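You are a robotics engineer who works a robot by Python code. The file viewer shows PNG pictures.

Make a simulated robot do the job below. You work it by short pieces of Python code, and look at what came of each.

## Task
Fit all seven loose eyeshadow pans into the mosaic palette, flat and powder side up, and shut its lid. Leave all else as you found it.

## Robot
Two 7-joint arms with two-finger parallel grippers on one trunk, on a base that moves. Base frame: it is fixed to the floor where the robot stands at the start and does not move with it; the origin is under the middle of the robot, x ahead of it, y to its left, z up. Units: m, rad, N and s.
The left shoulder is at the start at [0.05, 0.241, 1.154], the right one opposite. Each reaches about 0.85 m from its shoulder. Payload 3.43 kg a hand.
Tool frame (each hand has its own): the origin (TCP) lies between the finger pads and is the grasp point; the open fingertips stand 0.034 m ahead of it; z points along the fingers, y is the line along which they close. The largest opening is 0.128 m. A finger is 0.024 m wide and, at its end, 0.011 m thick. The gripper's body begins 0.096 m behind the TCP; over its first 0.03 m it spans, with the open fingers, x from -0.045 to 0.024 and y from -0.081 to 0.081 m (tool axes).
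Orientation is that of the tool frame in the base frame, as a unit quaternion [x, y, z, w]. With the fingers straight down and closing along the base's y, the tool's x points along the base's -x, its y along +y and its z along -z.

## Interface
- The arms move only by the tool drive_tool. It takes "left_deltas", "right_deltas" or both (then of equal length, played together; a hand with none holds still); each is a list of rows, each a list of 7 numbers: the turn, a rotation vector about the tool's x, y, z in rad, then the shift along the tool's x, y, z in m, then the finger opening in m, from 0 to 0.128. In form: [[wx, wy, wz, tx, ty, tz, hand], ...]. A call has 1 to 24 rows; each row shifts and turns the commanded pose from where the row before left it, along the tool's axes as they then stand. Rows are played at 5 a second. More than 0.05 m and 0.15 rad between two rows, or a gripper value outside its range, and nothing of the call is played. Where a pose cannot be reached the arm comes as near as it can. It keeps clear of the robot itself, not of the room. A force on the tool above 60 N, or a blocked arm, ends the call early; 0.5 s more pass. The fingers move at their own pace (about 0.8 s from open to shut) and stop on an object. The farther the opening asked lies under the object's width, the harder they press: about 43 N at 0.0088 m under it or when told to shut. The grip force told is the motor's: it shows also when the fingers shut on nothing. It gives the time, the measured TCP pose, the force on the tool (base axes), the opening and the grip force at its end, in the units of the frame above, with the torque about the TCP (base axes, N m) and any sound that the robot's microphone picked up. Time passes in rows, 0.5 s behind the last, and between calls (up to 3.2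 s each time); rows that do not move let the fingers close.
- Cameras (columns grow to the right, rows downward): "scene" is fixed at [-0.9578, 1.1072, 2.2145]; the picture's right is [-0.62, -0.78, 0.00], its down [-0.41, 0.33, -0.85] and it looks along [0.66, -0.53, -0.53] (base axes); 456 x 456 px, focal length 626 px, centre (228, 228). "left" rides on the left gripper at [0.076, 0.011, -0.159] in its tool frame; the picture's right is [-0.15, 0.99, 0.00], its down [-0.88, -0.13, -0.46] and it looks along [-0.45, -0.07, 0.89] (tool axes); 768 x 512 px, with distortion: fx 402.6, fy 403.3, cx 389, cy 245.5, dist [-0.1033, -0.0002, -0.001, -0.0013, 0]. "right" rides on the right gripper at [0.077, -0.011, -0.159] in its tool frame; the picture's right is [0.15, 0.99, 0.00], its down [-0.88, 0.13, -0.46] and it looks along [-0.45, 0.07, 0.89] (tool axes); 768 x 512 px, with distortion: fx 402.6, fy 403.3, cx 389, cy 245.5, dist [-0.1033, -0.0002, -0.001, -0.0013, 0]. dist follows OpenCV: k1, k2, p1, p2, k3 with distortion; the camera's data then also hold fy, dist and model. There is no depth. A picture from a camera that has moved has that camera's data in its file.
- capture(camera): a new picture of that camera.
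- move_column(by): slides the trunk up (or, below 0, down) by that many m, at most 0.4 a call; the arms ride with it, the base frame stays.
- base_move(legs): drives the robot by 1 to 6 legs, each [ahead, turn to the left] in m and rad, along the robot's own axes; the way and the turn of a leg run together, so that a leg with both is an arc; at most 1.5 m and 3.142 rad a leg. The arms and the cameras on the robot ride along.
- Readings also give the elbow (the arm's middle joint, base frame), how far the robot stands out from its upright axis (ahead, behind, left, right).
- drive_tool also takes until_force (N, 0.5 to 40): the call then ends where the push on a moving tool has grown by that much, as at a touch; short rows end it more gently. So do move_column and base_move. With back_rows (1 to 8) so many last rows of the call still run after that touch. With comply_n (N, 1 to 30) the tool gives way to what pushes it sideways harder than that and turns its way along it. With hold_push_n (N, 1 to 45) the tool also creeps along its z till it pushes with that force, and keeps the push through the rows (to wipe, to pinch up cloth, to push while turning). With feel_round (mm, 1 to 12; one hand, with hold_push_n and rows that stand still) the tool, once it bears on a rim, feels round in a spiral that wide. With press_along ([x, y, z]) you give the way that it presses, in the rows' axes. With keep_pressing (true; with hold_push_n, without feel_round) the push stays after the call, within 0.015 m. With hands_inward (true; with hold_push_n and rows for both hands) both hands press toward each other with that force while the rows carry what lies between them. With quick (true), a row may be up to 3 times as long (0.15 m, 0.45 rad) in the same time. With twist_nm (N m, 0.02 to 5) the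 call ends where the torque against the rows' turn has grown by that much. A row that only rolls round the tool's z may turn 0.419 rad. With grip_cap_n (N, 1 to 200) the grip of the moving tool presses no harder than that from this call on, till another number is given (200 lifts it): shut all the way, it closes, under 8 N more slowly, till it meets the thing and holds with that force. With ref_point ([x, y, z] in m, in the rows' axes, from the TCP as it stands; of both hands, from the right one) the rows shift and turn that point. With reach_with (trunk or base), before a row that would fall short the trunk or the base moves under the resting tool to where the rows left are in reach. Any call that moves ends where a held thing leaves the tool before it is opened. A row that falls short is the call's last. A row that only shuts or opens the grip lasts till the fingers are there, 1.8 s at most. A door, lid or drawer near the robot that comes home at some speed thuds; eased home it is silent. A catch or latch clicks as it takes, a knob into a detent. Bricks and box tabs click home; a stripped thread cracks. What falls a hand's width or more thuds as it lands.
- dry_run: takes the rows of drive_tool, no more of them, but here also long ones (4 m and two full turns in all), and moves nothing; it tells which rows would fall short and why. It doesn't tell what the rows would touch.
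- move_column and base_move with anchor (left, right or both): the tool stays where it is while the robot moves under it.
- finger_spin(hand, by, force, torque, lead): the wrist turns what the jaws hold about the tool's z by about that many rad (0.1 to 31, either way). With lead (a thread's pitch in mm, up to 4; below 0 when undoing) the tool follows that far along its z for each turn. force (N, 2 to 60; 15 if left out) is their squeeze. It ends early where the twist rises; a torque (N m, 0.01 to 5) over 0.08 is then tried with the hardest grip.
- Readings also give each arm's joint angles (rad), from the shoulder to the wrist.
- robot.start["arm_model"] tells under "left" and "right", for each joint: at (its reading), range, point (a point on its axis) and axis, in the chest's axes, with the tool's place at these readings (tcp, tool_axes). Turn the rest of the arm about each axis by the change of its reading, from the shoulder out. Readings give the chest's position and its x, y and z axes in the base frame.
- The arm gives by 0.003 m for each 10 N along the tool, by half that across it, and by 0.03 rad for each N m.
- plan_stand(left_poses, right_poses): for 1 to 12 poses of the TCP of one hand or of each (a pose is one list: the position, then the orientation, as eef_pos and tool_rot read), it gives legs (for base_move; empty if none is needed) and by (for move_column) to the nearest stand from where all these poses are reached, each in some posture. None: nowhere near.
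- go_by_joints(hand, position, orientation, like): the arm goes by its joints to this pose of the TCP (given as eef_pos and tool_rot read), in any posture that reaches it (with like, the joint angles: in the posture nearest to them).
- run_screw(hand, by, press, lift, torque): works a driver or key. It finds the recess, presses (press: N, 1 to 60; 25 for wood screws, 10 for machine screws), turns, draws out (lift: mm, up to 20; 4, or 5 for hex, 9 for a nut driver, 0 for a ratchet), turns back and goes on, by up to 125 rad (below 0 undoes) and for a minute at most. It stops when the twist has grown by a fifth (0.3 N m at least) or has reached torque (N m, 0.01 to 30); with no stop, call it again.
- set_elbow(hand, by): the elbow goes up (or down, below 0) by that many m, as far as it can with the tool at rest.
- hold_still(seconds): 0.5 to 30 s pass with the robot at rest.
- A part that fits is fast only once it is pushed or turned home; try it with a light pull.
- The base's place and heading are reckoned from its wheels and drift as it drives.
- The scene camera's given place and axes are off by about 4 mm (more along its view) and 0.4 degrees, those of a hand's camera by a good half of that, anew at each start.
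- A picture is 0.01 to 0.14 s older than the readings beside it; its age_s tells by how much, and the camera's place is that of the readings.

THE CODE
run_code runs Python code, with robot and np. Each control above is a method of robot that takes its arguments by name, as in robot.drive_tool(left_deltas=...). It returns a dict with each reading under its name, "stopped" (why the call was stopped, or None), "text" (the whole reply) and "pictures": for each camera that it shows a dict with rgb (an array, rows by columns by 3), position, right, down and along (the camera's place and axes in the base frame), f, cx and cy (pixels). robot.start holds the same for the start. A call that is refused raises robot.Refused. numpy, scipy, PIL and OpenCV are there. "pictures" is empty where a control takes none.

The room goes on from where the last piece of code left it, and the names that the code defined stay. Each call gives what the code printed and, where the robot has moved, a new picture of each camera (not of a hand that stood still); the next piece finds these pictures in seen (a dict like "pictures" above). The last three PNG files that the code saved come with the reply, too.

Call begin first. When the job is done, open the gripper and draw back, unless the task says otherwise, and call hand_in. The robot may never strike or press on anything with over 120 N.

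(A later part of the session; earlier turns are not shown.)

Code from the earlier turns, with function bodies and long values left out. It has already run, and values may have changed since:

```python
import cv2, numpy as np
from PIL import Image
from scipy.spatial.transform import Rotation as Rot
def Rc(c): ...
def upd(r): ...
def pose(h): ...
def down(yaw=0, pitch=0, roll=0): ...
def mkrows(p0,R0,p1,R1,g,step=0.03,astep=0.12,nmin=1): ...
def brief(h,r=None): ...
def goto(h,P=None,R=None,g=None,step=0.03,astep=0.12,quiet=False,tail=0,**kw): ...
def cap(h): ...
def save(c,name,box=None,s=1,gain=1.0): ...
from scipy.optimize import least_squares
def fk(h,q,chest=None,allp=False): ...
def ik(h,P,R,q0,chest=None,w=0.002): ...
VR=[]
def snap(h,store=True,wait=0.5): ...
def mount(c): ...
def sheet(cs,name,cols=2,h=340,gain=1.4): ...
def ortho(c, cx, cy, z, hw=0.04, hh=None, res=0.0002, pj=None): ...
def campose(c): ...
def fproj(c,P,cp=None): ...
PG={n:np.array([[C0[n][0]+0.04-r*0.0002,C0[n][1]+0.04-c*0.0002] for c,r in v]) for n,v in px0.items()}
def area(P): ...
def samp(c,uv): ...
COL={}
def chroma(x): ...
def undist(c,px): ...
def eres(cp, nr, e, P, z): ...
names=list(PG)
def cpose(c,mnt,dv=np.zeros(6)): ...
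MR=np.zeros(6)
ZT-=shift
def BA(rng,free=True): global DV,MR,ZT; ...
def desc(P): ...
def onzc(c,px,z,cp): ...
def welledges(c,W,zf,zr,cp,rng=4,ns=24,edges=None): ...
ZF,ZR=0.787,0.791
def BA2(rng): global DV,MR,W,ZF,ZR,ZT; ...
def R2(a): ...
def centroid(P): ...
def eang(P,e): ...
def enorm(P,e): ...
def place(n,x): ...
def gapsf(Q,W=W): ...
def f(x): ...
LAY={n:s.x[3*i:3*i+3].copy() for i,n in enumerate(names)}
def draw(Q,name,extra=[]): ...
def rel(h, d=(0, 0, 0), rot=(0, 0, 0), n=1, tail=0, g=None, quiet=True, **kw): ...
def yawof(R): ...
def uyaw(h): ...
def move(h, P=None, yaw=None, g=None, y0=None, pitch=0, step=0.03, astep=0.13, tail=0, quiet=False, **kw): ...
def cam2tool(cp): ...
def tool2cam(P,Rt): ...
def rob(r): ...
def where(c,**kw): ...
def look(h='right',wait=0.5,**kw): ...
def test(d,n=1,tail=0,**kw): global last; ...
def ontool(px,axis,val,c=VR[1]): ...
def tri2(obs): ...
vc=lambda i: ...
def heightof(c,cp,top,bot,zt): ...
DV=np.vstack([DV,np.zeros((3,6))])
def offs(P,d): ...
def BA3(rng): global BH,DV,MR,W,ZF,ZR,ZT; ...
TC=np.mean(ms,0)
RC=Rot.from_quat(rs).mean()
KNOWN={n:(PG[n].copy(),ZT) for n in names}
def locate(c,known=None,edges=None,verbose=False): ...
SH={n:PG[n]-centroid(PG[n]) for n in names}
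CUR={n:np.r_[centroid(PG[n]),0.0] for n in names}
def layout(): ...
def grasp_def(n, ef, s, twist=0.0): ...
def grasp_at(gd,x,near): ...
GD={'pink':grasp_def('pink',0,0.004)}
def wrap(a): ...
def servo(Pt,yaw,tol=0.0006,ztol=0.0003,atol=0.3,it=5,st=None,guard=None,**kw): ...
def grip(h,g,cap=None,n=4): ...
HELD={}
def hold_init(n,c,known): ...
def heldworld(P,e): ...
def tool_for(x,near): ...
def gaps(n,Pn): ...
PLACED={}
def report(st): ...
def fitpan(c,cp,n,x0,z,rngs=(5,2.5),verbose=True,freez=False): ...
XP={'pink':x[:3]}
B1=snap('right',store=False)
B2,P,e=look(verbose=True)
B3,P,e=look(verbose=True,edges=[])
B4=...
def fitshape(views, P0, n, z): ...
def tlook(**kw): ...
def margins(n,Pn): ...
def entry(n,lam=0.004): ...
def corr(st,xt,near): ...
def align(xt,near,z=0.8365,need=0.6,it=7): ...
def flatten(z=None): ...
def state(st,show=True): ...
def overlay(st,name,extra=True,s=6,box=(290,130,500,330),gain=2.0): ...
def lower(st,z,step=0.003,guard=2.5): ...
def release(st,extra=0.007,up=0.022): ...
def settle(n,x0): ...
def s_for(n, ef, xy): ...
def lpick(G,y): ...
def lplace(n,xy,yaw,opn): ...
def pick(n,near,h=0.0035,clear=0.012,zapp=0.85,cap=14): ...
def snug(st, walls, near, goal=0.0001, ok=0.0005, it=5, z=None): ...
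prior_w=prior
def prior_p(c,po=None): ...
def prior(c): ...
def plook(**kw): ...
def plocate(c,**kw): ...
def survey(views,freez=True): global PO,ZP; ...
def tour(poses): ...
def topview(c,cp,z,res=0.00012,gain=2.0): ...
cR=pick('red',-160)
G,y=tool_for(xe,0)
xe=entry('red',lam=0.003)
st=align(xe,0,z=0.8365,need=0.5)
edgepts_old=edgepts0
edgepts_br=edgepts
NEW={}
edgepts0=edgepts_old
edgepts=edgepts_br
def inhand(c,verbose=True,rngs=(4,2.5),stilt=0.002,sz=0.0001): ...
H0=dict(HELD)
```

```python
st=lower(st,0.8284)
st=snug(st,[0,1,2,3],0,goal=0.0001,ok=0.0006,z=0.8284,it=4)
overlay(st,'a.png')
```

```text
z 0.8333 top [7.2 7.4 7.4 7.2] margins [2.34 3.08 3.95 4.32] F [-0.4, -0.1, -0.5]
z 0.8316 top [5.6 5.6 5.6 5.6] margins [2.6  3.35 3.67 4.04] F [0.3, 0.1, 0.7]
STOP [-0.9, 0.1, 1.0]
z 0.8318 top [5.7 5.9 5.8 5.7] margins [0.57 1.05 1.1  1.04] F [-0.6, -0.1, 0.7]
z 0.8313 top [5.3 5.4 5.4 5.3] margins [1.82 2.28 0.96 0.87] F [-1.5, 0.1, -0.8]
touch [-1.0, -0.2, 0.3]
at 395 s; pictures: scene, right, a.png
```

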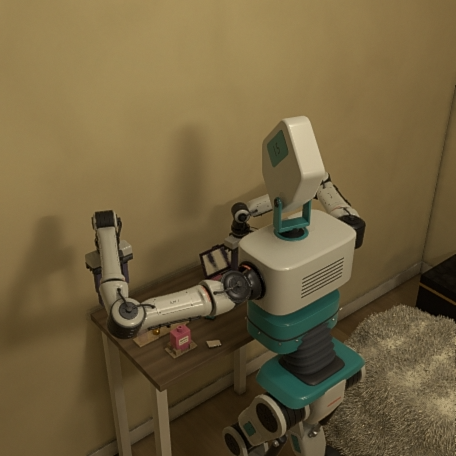

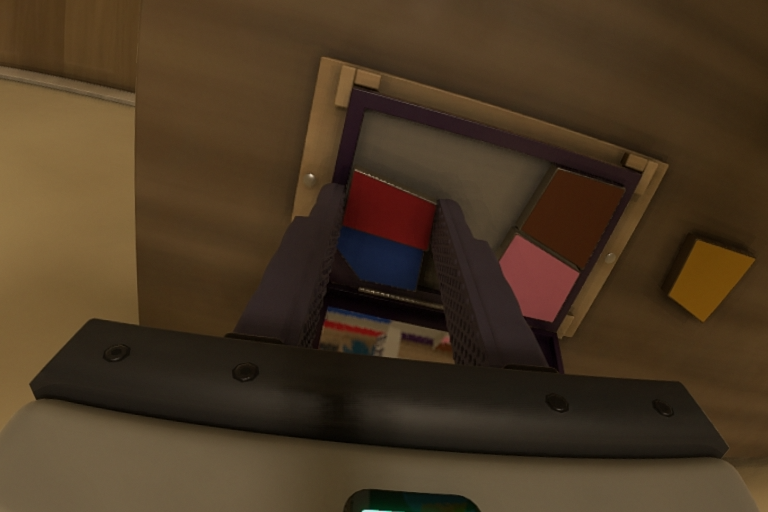

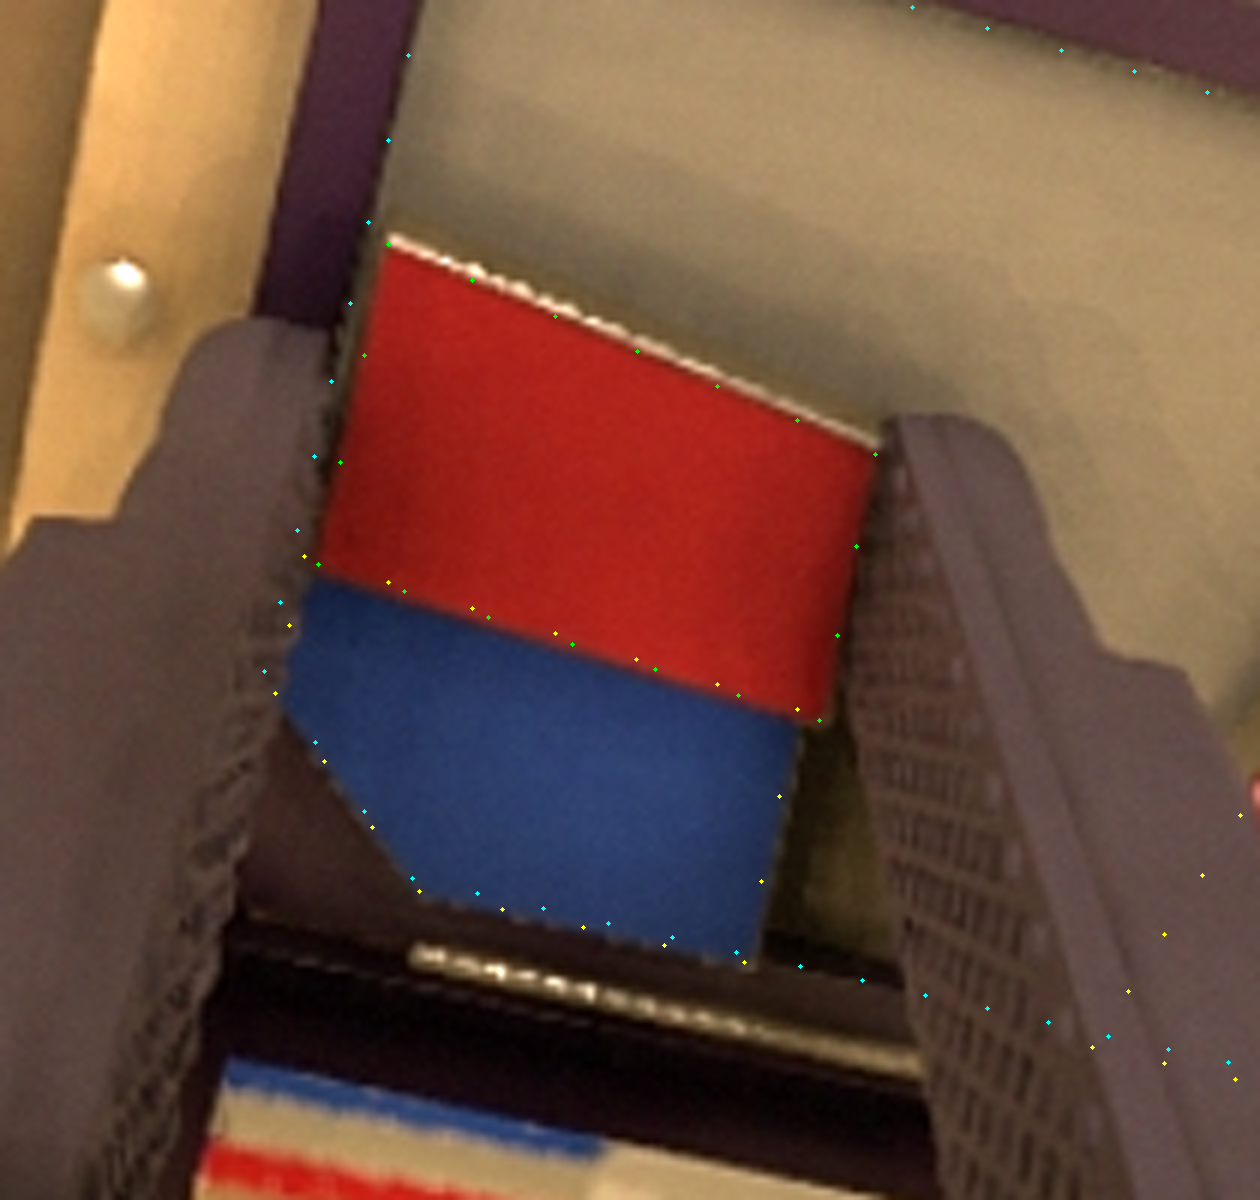

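```python
rel('right',(0,0,0.001));rel('right',(-0.005,0,0),n=3);st=plook();state(st)
st=lower(st,0.8284)
for k in range(3):
    m=state(st,False)[1]
    if m[:2].min()<0.0003: break
    r=rel('right',(0,-m[:2].min()-0.0001,0),n=4,until_force=2.5);st=plook();state(st)
    if r['stopped']: break
for k in range(4):
    m=state(st,False)[1]
    if m[2:].min()<0.0005: break
    r=rel('right',(min(m[2:].min(),0.003),-max(0,m[:2].min()),0),n=6,until_force=2.5);st=plook();state(st)
    if r['stopped']: break
overlay(st,'a.png')
```

```text
z 0.8315 top [5.5 5.6 5.5 5.4] margins [0.99 1.5  4.7  4.7 ] F [-0.1, 0.2, 0.5]
z 0.8317 top [5.5 5.7 5.8 5.6] margins [1.48 2.02 5.62 5.66] F [-1.1, -1.6, 2.5]
z 0.8308 top [4.7 4.8 4.9 4.8] margins [1.64 2.15 5.61 5.59] F [-0.4, 0.2, -0.1]
STOP [0.0, -0.8, -0.2]
z 0.8320 top [5.9 6.  6.  5.9] margins [-0.7  -0.21  5.93  5.89] F [0.8, 0.7, 0.1]
z 0.8305 top [4.4 4.5 4.6 4.4] margins [-0.44  0.06  3.47  3.46] F [0.0, -0.1, 0.0]
z 0.8309 top [4.9 5.  5.  4.9] margins [-0.28  0.18  1.07  0.98] F [0.2, 0.2, -0.1]
z 0.8308 top [4.7 4.8 4.8 4.7] margins [-0.44  0.    1.04  0.93] F [0.2, 0.6, 0.6]
at 407 s; pictures: scene, a.png
```

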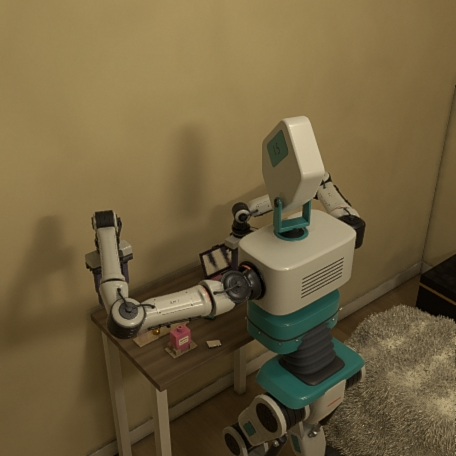

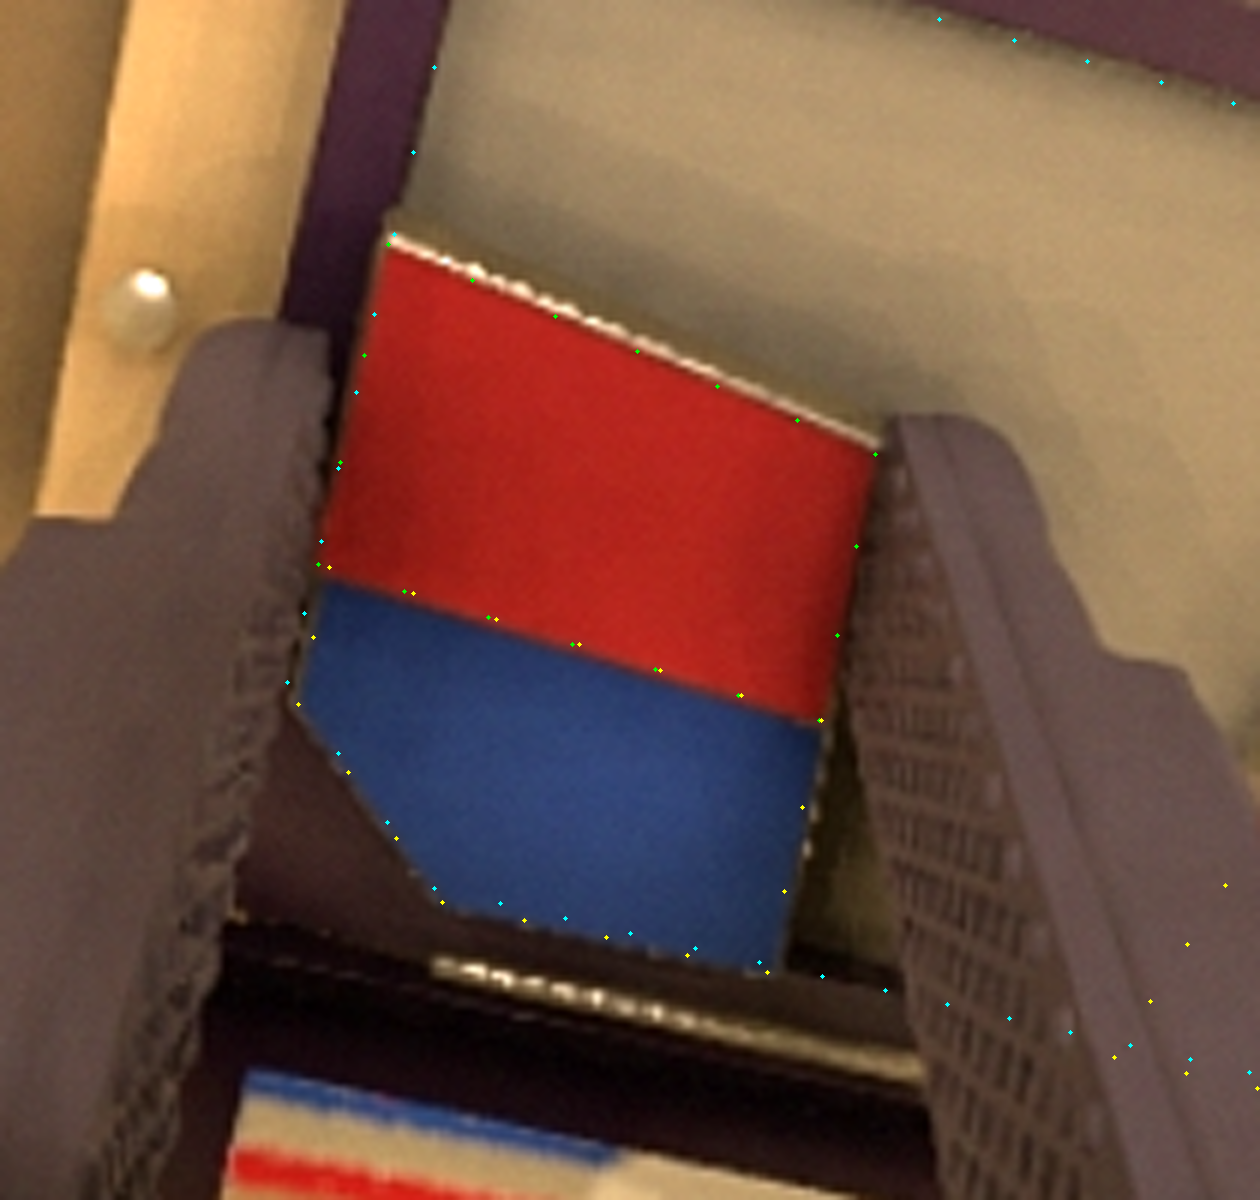

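```python
rel('right',(0,0,0.0015));rel('right',(-0.009,0.002,0),n=4);st=plook();state(st)
st=lower(st,0.8284,step=0.002)
overlay(st,'a.png')
```

```text
z 0.8325 top [6.5 6.5 6.5 6.5] margins [1.12 1.64 9.77 9.77] F [-0.4, 0.1, -0.2]
z 0.8309 top [4.8 4.9 4.9 4.8] margins [ 1.01  1.51 10.07 10.04] F [0.1, 0.3, 0.0]
z 0.8285 top [2.5 2.5 2.5 2.5] margins [ 1.63  2.14 10.77 10.76] F [0.3, 0.0, -1.4]
at 412 s; pictures: scene, right, a.png
```

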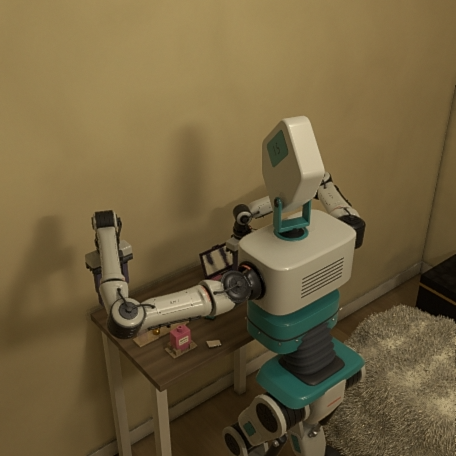

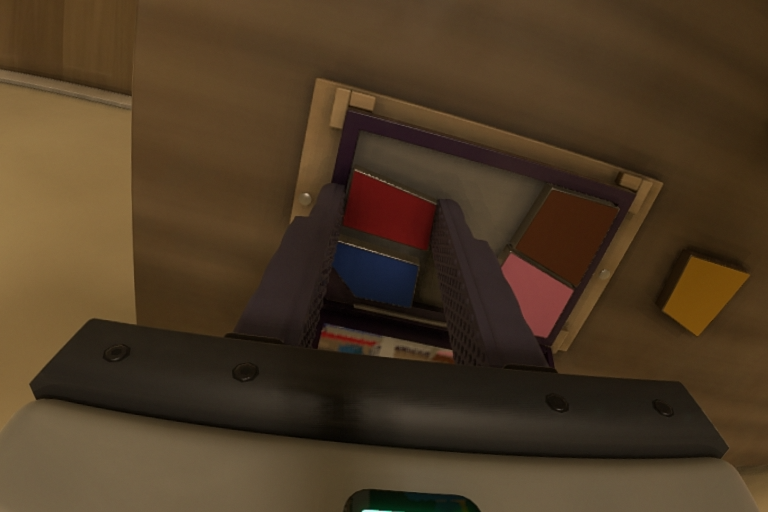

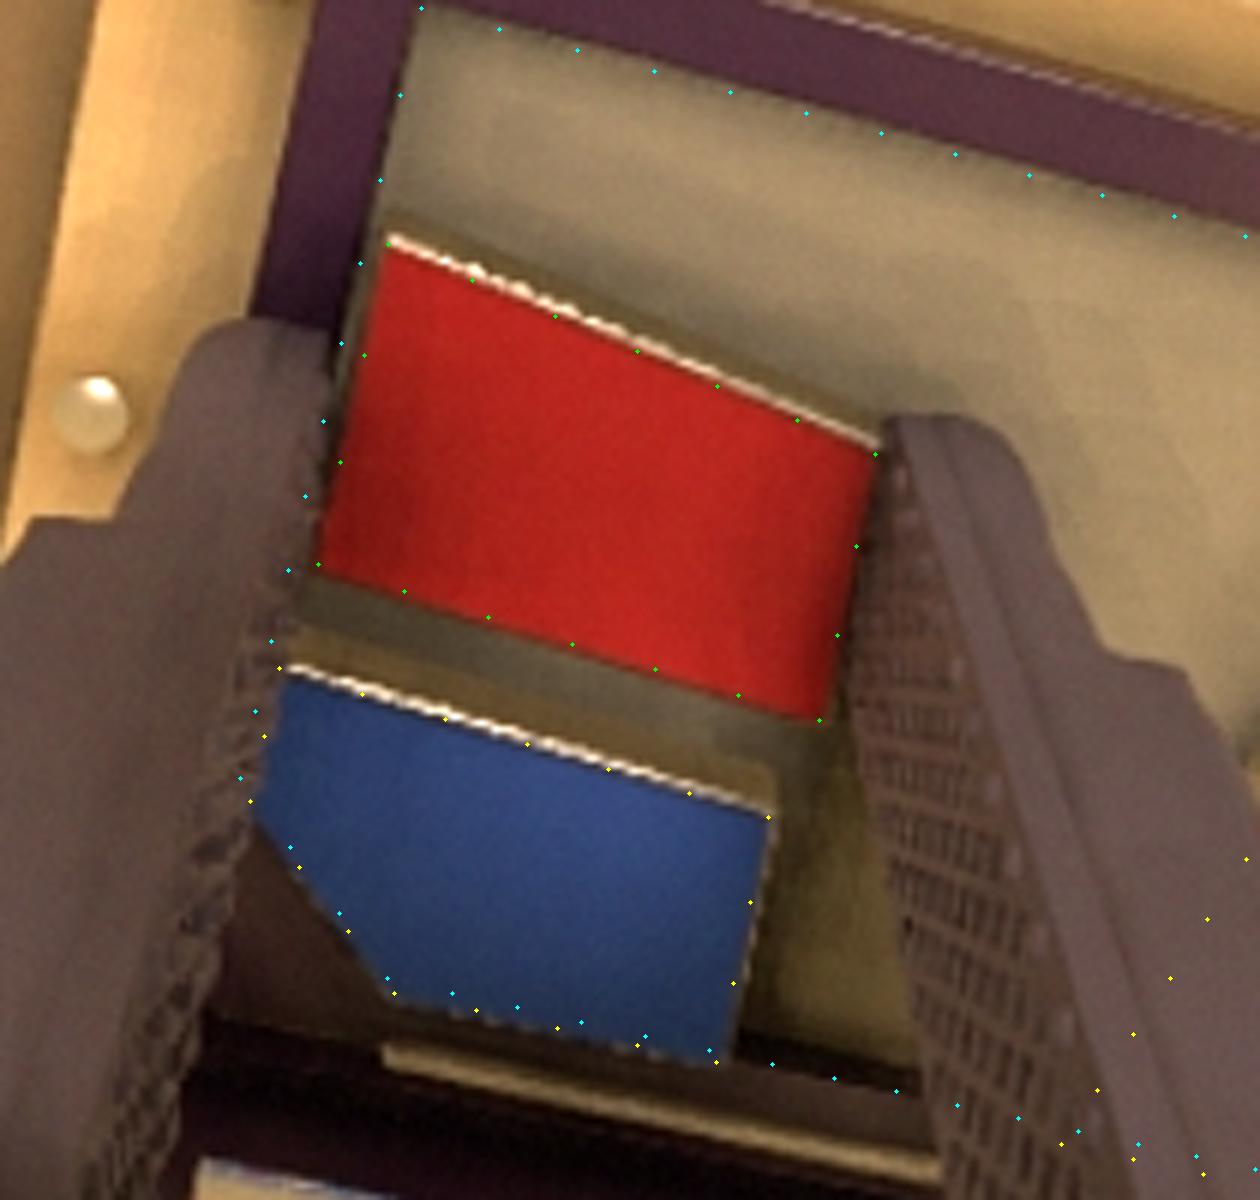

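```python
def palshift(st):
    a=where(st[0],edges=[])[0];return np.round((a-st[1])[:2]*1000,2)
print('pal',palshift(st))
rel('right',(0,-0.0018,0),(0,0,-0.017),n=4,until_force=3);st=plook();state(st);print('pal',palshift(st))
for k in range(6):
    m=state(st,False)[1]
    if m[2:].min()<0.0009: break
    r=rel('right',(min(m[2:].min()-0.0003,0.003),-np.clip(m[:2].min()+0.0001,-0.0005,0.001),np.clip(0.8285-st[1][2],-.0004,.0004)),n=5,until_force=3);st=plook();state(st);print('pal',palshift(st))
    if r['stopped'] or state(st,False)[1][2:].min()>m[2:].min()-0.0003: break
overlay(st,'a.png')
```

```text
pal [ 0.77 -0.79]
z 0.8284 top [2.3 2.3 2.3 2.3] margins [0.26 0.26 9.57 8.76] F [0.2, 1.7, 0.0]
pal [ 0.83 -0.82]
z 0.8282 top [2.2 2.1 2.1 2.2] margins [0.28 0.26 7.23 6.38] F [-0.7, 2.6, -0.2]
pal [ 0.91 -0.49]
z 0.8280 top [2. 2. 2. 2.] margins [0.35 0.33 4.28 3.43] F [-0.6, 0.4, -0.2]
pal [ 0.8  -0.39]
z 0.8296 top [3.5 3.6 3.6 3.5] margins [0.14 0.15 1.58 0.78] F [0.2, 0.4, 0.4]
pal [ 1.01 -0.4 ]
at 419 s; pictures: scene, right, a.png
```

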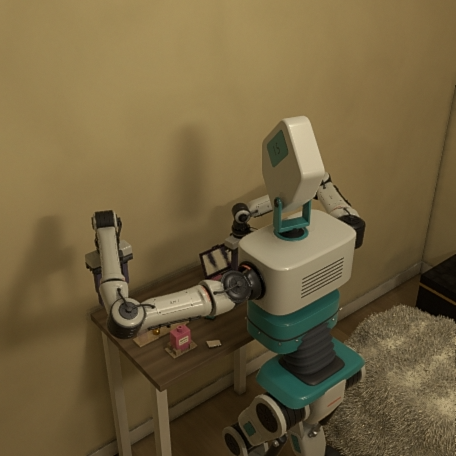

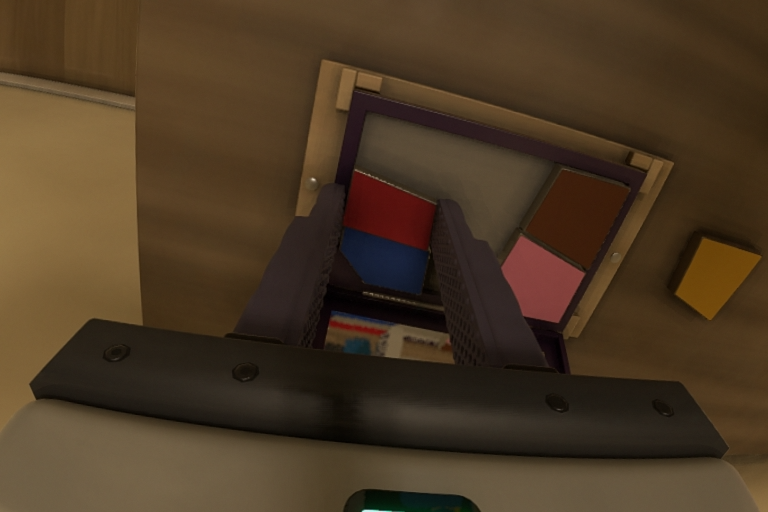

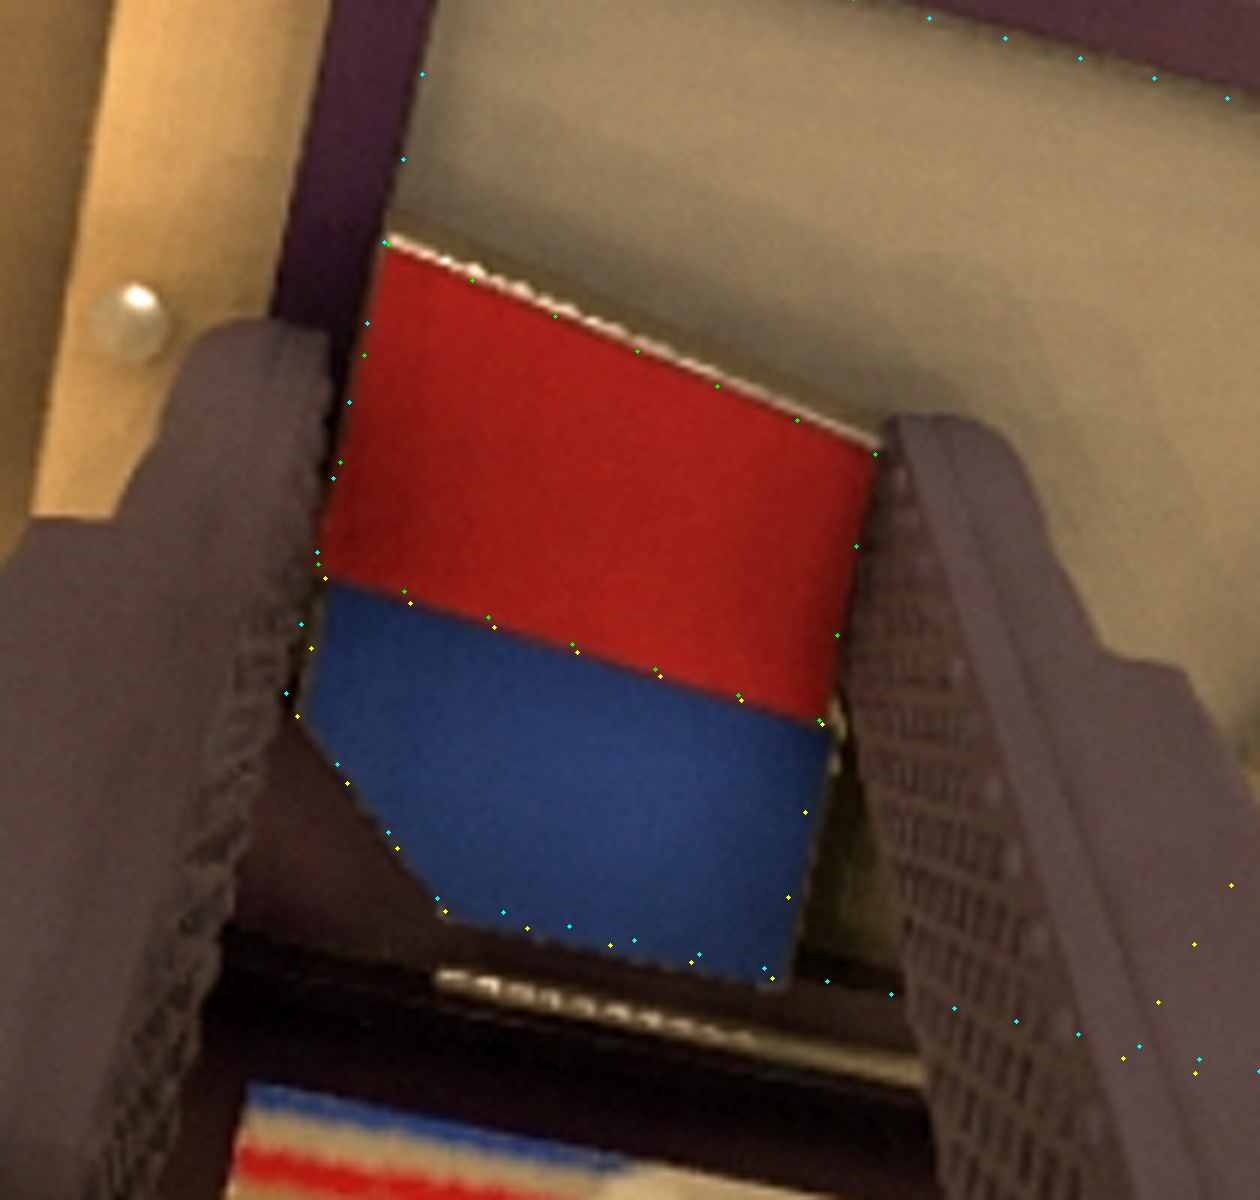

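```python
r=rel('right',(0,0.0002,-0.0012),n=3,until_force=3);st=plook();state(st)
def settle(n,x0):
    XP[n]=np.array(x0[:3]);PLACED[n]=place(n,x0);return None
release(st)
move('right',[0.55,-0.13,0.87],0,quiet=True)
SV=tour([(0,[0.565,-0.10,0.87]),(-90,[0.53,-0.14,0.93]),(-180,[0.50,-0.10,0.90])])
cps=survey(SV)
Image.fromarray(topview(SV[0],cps[0],ZR)).save('a.png')
```

```text
z 0.8293 top [3.3 3.3 3.3 3.3] margins [0.1  0.08 1.47 0.62] F [-0.3, -0.2, 0.0]
right pos [ 0.5428 -0.1516  0.83  ] ypr [ 5.84  0.01 -0.23] F [0.2, 0.3, 0.2] T [0.02, -0.02, 0.01] w 0.0531 gf 0.0 stop None t 423.2
survey med 0.13 well pts [23, 29, 25] PO mm/mrad [ 1.05 -0.44 -0.37]
pink z 0.7981 margins [0.62 0.72 0.21 0.32 1.93 1.98]
brown z 0.7969 margins [ 1.23  1.   -0.52 -0.12  1.98  1.93]
blue z 0.7985 margins [1.44 1.44 0.48 0.48 2.15 2.23 1.15 2.1 ]
red z 0.7980 margins [1.   0.63 2.14 1.19]
at 434 s; pictures: scene, right, a.png
```

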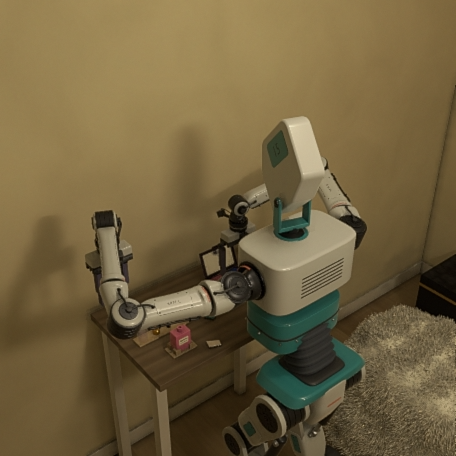

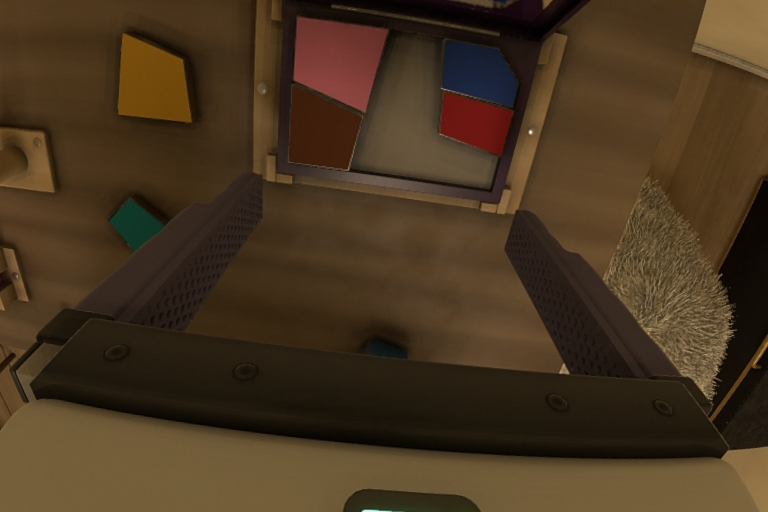

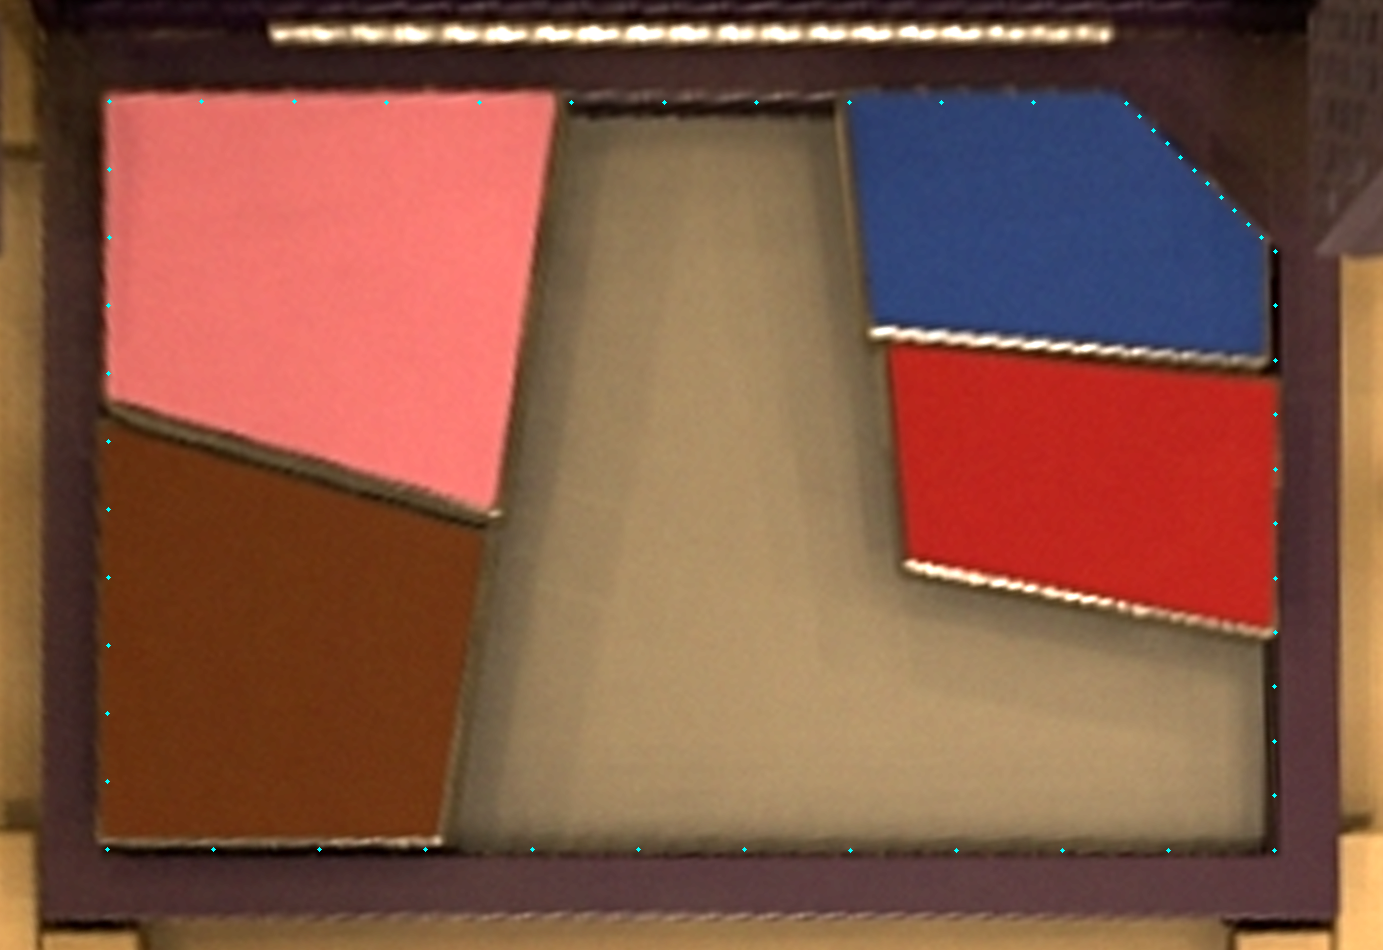

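```python
xe=entry('cream',lam=0.003)
GD['cream']=grasp_def('cream',2,s_for('cream',2,(0.5045,-0.15)))
G,y=grasp_at(GD['cream'],CUR['cream'],-200);print(GD['cream'],G,y,grasp_at(GD['cream'],LAY['cream'],-180))
print('bottle top',tri2([(*vc(15),(158,115)),(*vc(16),(122,198))]))
print('stand',onzc(VR[15],[(270,70),(268,140),(252,70),(252,138)],0.785,vc(15)[1]))
print('bottle',tri2([(*vc(15),(208,146)),(*vc(16),(168,219))]))
move('right',[0.40,0.06,0.96],-190,quiet=True)
p0,R0_=pose('right')
r=robot.dry_run(right_deltas=mkrows(p0,R0_,np.r_[G,0.96],down(y),0.055,step=1)+mkrows(np.r_[G,0.96],down(y),np.r_[G,0.817],down(y),0.055,step=0.05));print(r['text'])
```

```text
entry offset [ 1.01  3.92 -0.04] margins [4.37 4.35 1.79 1.67 1.48 2.34]
(array([-0.0055,  0.0014]), np.float64(-0.37807675343919356), np.float64(0.04302257390219061)) [0.2992 0.1659] -201.66220230407401 (array([ 0.5045, -0.1507]), np.float64(-180.08283929864888))
bottle top (array([0.3626, 0.2556, 0.8722]), [array([0.2, 0.1]), array([-0.2, -0.1])])
stand [[0.3887 0.21   0.785 ]
 [0.3333 0.2099 0.785 ]
 [0.387  0.2242 0.785 ]
 [0.3332 0.2234 0.785 ]]
bottle (array([0.3427, 0.2317, 0.8566]), [array([-1. , -0.6]), array([1. , 0.4])])
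right hand would fall short: row 2, 3, 4, 5 (row 2: the arm would meet the robot's body; short by 0.012 m and 0.017 rad; no clear posture reaches the last pose from here; it does with the tool turned by [0.244, -0.105, 0.0] rad about the base axes; with reach_with the robot looks for a place from which the rows are in reach)
at 436 s; pictures: scene, right
```

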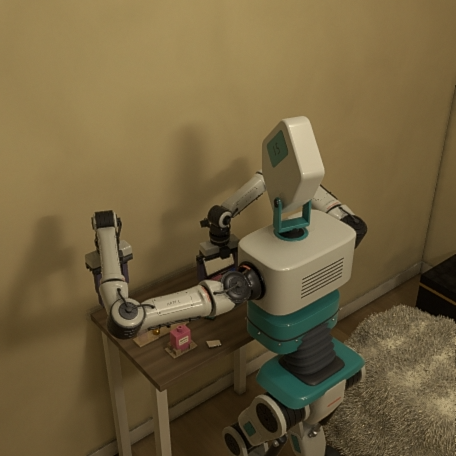

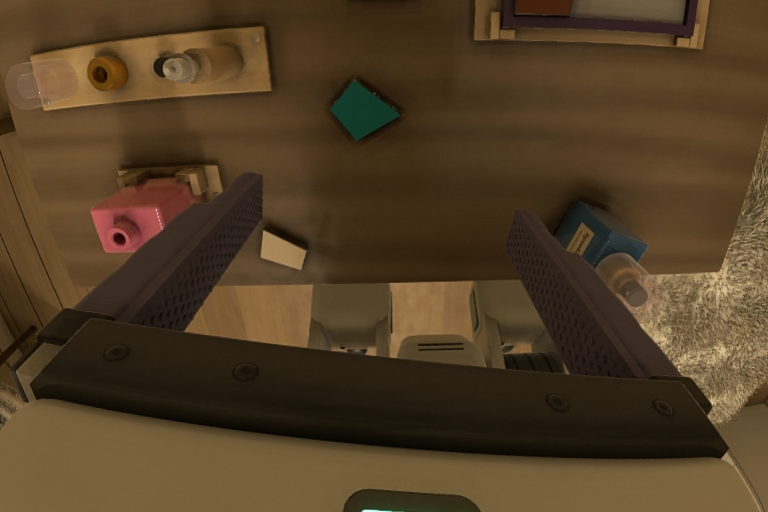

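```python
move('right',[0.48,-0.20,0.99],-90,quiet=True)
move('right',[0.46,-0.30,1.0],-30,quiet=True)
GD['creamL']=grasp_def('cream',0,s_for('cream',0,(0.512,-0.15)))
G,y=grasp_at(GD['creamL'],CUR['cream'],160);print(G,y)
move('left',[0.42,0.25,1.0],80,g=0.056,quiet=True)
move('left',[0.38,0.18,0.97],y)
p0,R0_=pose('left')
r=robot.dry_run(left_deltas=mkrows(p0,R0_,np.r_[G,0.95],down(y),0.055,step=0.05)+mkrows(np.r_[G,0.95],down(y),np.r_[G,0.815],down(y),0.055,step=0.03));print(r['text'])
```

```text
[0.3061 0.1625] 164.83722266744368
left pos [0.3806 0.1805 0.9709] ypr [164.6   -0.19  -0.55] F [-0.1, -0.1, 0.4] T [0.02, 0.02, -0.01] w 0.0557 gf 0.1 stop None t 447.5
   q [2.145, 0.859, -1.981, 2.346, -1.279, 1.36, 1.112]
left hand would fall short: row 2 (row 2: joint 4 at its end (1 is at the shoulder); short by 0.027 m and 0.0 rad; another posture of the arm reaches the last pose; with reach_with the robot looks for a place from which the rows are in reach)
at 448 s; pictures: scene, right, left
```

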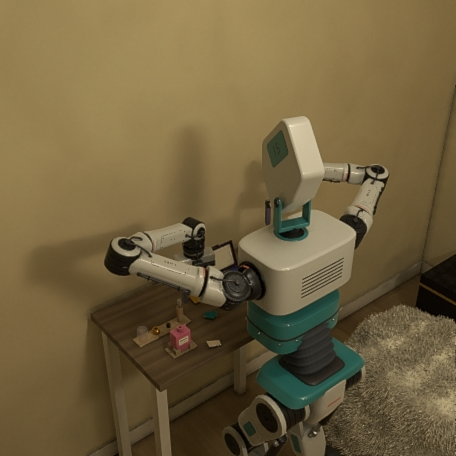

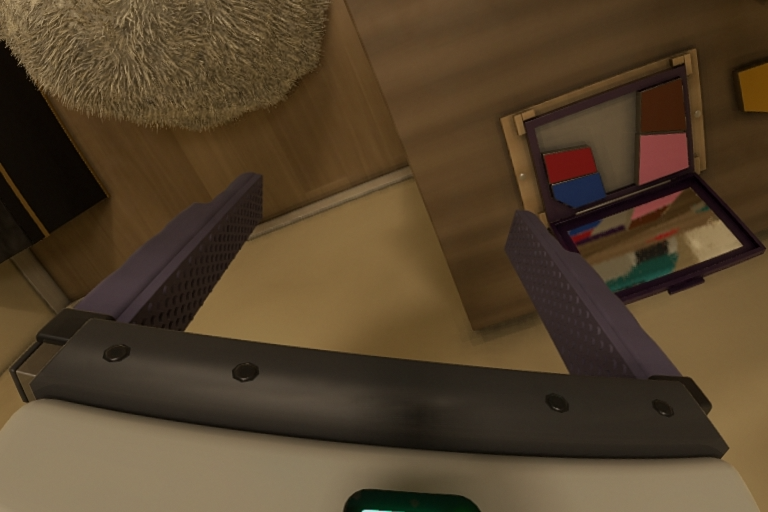

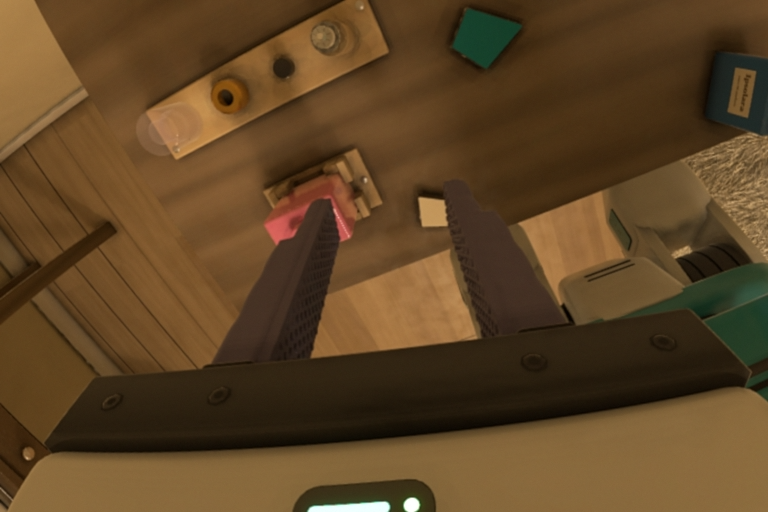

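```python
p0,R0_=pose('left');way=[np.array(v) for v in ([0.37,0.14,0.95],[0.36,0.135,0.85],[*G,0.84],[*G,0.815])]
rows=[];pp=p0
for w in way: rows+=mkrows(pp,down(y),w,down(y),0.055,step=0.03);pp=w
r=robot.dry_run(left_deltas=rows);print(r['text'])
if 'short' not in r['text']:
    for w in way[:3]: move('left',w,y,step=0.012,tail=1)
```

```text
left hand would fall short: row 9 (row 9: joint 4 at its end (1 is at the shoulder); short by 0.01 m and 0.0 rad; another posture of the arm reaches the last pose; with reach_with the robot looks for a place from which the rows are in reach)
at 448 s; pictures: scene
```

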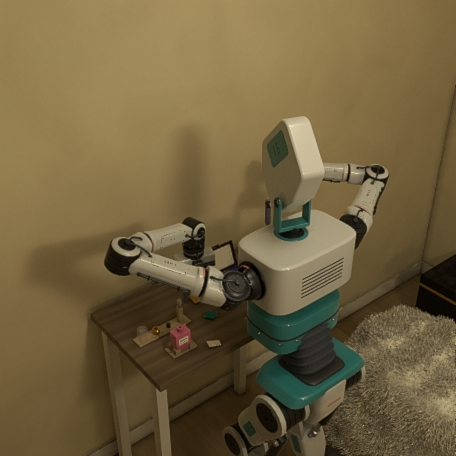

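```python
r=upd(robot.move_column(by=0.06));print(r['chest position'],r['left_eef_pos'],r['right_eef_pos'])
p0,R0_=pose('left');rows=[];pp=p0
for w in way: rows+=mkrows(pp,down(y),w,down(y),0.055,step=0.03);pp=w
r=robot.dry_run(left_deltas=rows);print(r['text'])
if 'short' not in r['text']:
    for w in way[:3]: move('left',w,y,step=0.012,tail=1)
```

```text
[0.0695, -0.0008, 1.2148] [0.3822, 0.1804, 1.0307] [0.4574, -0.2992, 1.0599]
every row is in reach
left pos [0.3677 0.1405 0.9494] ypr [165.18  -0.11   0.01] F [-0.2, 0.4, -0.6] T [-0.01, 0.01, -0.01] w 0.0557 gf 0.0 stop None t 450.9
   q [1.958, 0.66, -2.089, 2.358, -1.539, 1.166, 1.353]
left pos [0.3597 0.1342 0.8522] ypr [164.6    0.26   0.2 ] F [-0.6, 0.6, -0.3] T [-0.03, 0.01, -0.02] w 0.0557 gf 0.1 stop None t 453.2
   q [1.714, 0.559, -2.243, 2.278, -1.894, 1.04, 1.499]
left pos [0.3065 0.1635 0.8384] ypr [165.07   0.13   0.1 ] F [0.3, 0.6, 0.2] T [0.03, 0.02, 0.02] w 0.0557 gf 0.1 stop None t 454.7
   q [1.566, 0.712, -2.22, 2.445, -2.107, 1.173, 1.587]
at 455 s; pictures: scene, right, left
```

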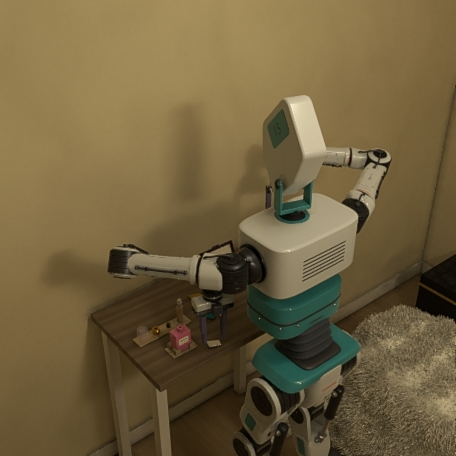

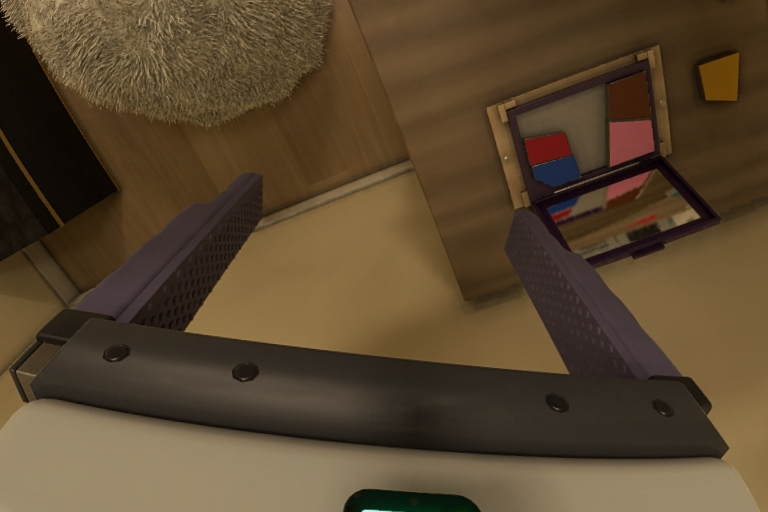

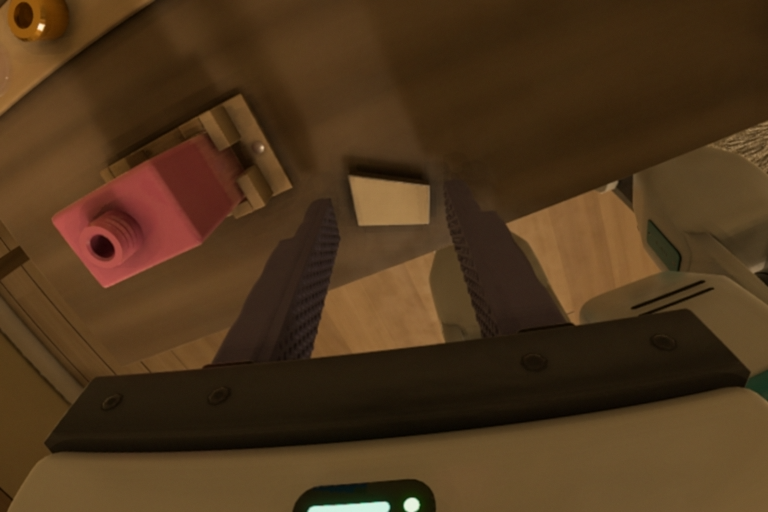

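```python
def lpick(G,y):
    P,_=pose('left');rel('left',(0.6*(G[0]-P[0]),0.6*(G[1]-P[1]),0.824-P[2]),n=5,until_force=4,quiet=False)
    P,_=pose('left');rel('left',(0.4*(G[0]-P[0]),0.4*(G[1]-P[1]),0.8162-P[2]),n=8,until_force=3,quiet=False)
    a=snap('left',store=False);grip('left',0.0,cap=14,n=6)
    rel('left',(0,0,0.022),n=5,quiet=False);b=snap('left',store=False)
    save(np.hstack([x['rgb'][120:300,290:490] for x in (a,b)]),'a.png',s=3,gain=1.5)
lpick(G,y)
```

```text
left pos [0.3066 0.1616 0.826 ] ypr [164.94   0.02   0.11] F [-0.4, 0.2, 0.0] T [0.0, 0.04, 0.01] w 0.0557 gf 0.0 stop None t 456.4
left pos [0.3065 0.1623 0.817 ] ypr [164.94   0.02   0.11] F [-0.5, 0.7, 0.0] T [-0.01, -0.03, 0.0] w 0.0557 gf 0.1 stop None t 458.2
left pos [0.3066 0.1623 0.817 ] ypr [164.94   0.02   0.11] F [0.0, -0.1, -0.3] T [-0.01, -0.02, -0.01] w 0.0426 gf 12.1 stop None t 462.1
left pos [0.3065 0.1618 0.836 ] ypr [164.94   0.02   0.11] F [-0.2, 0.1, -0.6] T [-0.01, 0.0, -0.02] w 0.0426 gf 12.2 stop None t 463.6
at 464 s; pictures: scene, left, a.png
```

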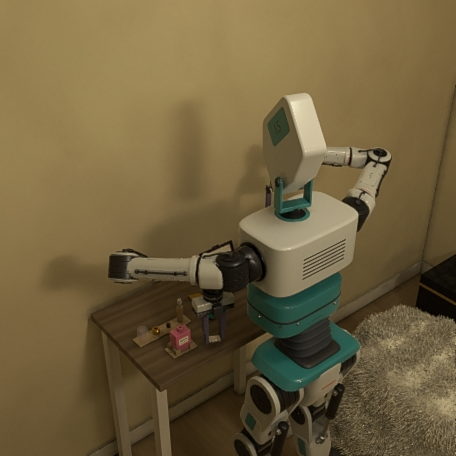

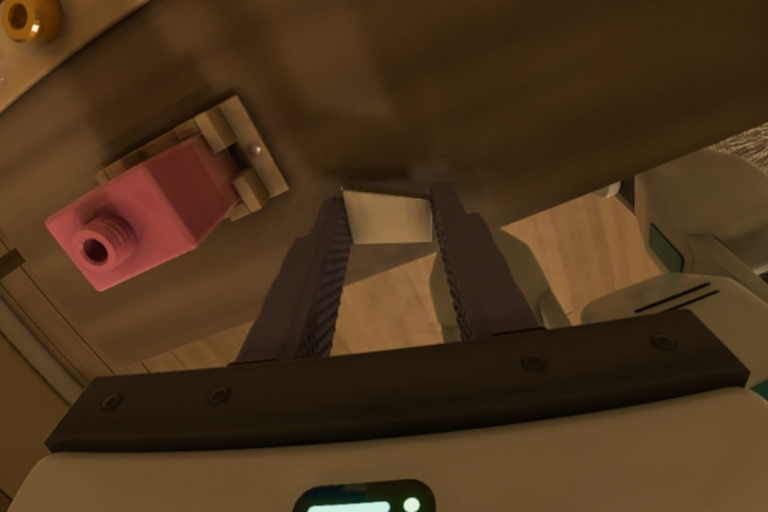

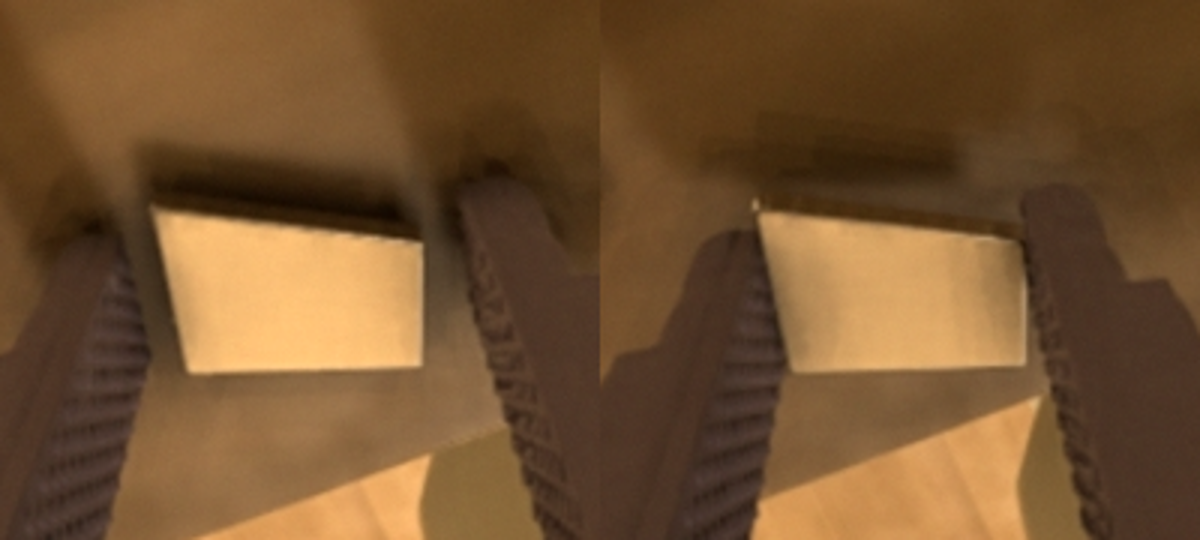

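```python
move('left',[0.36,0.12,0.85],y,step=0.012,quiet=True)
move('left',[0.425,-0.015,0.85],186.5,step=0.015,quiet=True)
move('left',[0.425,-0.015,0.826],186.5,step=0.01,quiet=True,tail=1)
r=rel('left',(0,0,-0.014),n=18,until_force=2.5,quiet=False)
assert pose('left')[0][2]<0.8185
P,R=pose('left');gd=GD['creamL'];a=np.radians(yawof(R))-gd[1];a+=np.pi*np.round((LAY['cream'][2]-a)/np.pi)
CUR['cream']=np.r_[P[:2]-R2(a)@gd[0],a];KNOWN.pop('cream');print(CUR['cream'])
grip('left',0.055);rel('left',(0,0,0.02),n=4);cl=snap('left',store=False)
move('left',[0.425,-0.015,0.97],quiet=True)
move('left',[0.46,0.26,1.08],90,quiet=True)
move('left',[0.42,0.45,1.14],0,quiet=True)
r=upd(robot.move_column(by=-0.06));print(r['chest position'],r['left_eef_pos'],r['right_eef_pos'])
move('right',[0.47,-0.06,0.98],0,quiet=True)
move('right',[0.47,-0.02,0.92],0,quiet=True,g=0.11)
c=snap('right',store=False);cp=locate(c,edges=[],verbose=True)
x=fitpan(c,cp,'cream',CUR['cream'],ZT,rngs=(7,4,2.5));CUR['cream']=x[:3];KNOWN['cream']=(place('cream',x),ZT)
```

```text
left pos [ 0.4254 -0.0142  0.8162] ypr [-173.58    0.11    0.12] F [0.0, -0.1, 1.2] T [-0.01, 0.04, 0.02] w 0.0426 gf 11.7 stop stopped in row 15 (left hand): the force on the tool changed by as much as was asked; the commanded pose now lies on the row's line, as far along as the tool got t 472.5
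[ 0.4234 -0.0128  0.3767]
left pos [ 0.4257 -0.0142  0.8163] ypr [-173.58    0.01   -0.11] F [0.3, -0.8, 0.1] T [0.01, 0.0, -0.03] w 0.0555 gf 0.0 stop None t 474.5
[0.0681, -0.0, 1.1623] [0.4203, 0.4483, 1.0811] [0.4585, -0.2984, 1.0006]
   loc n 85 med 0.05 dx [ 0.33 -0.51 -0.09 -2.2  -1.25 -1.13]
cream [20 20 20 20] med 0.11 x [ 0.4236 -0.0125] 21.79 z 0.7893
at 489 s; pictures: scene, right, left
```

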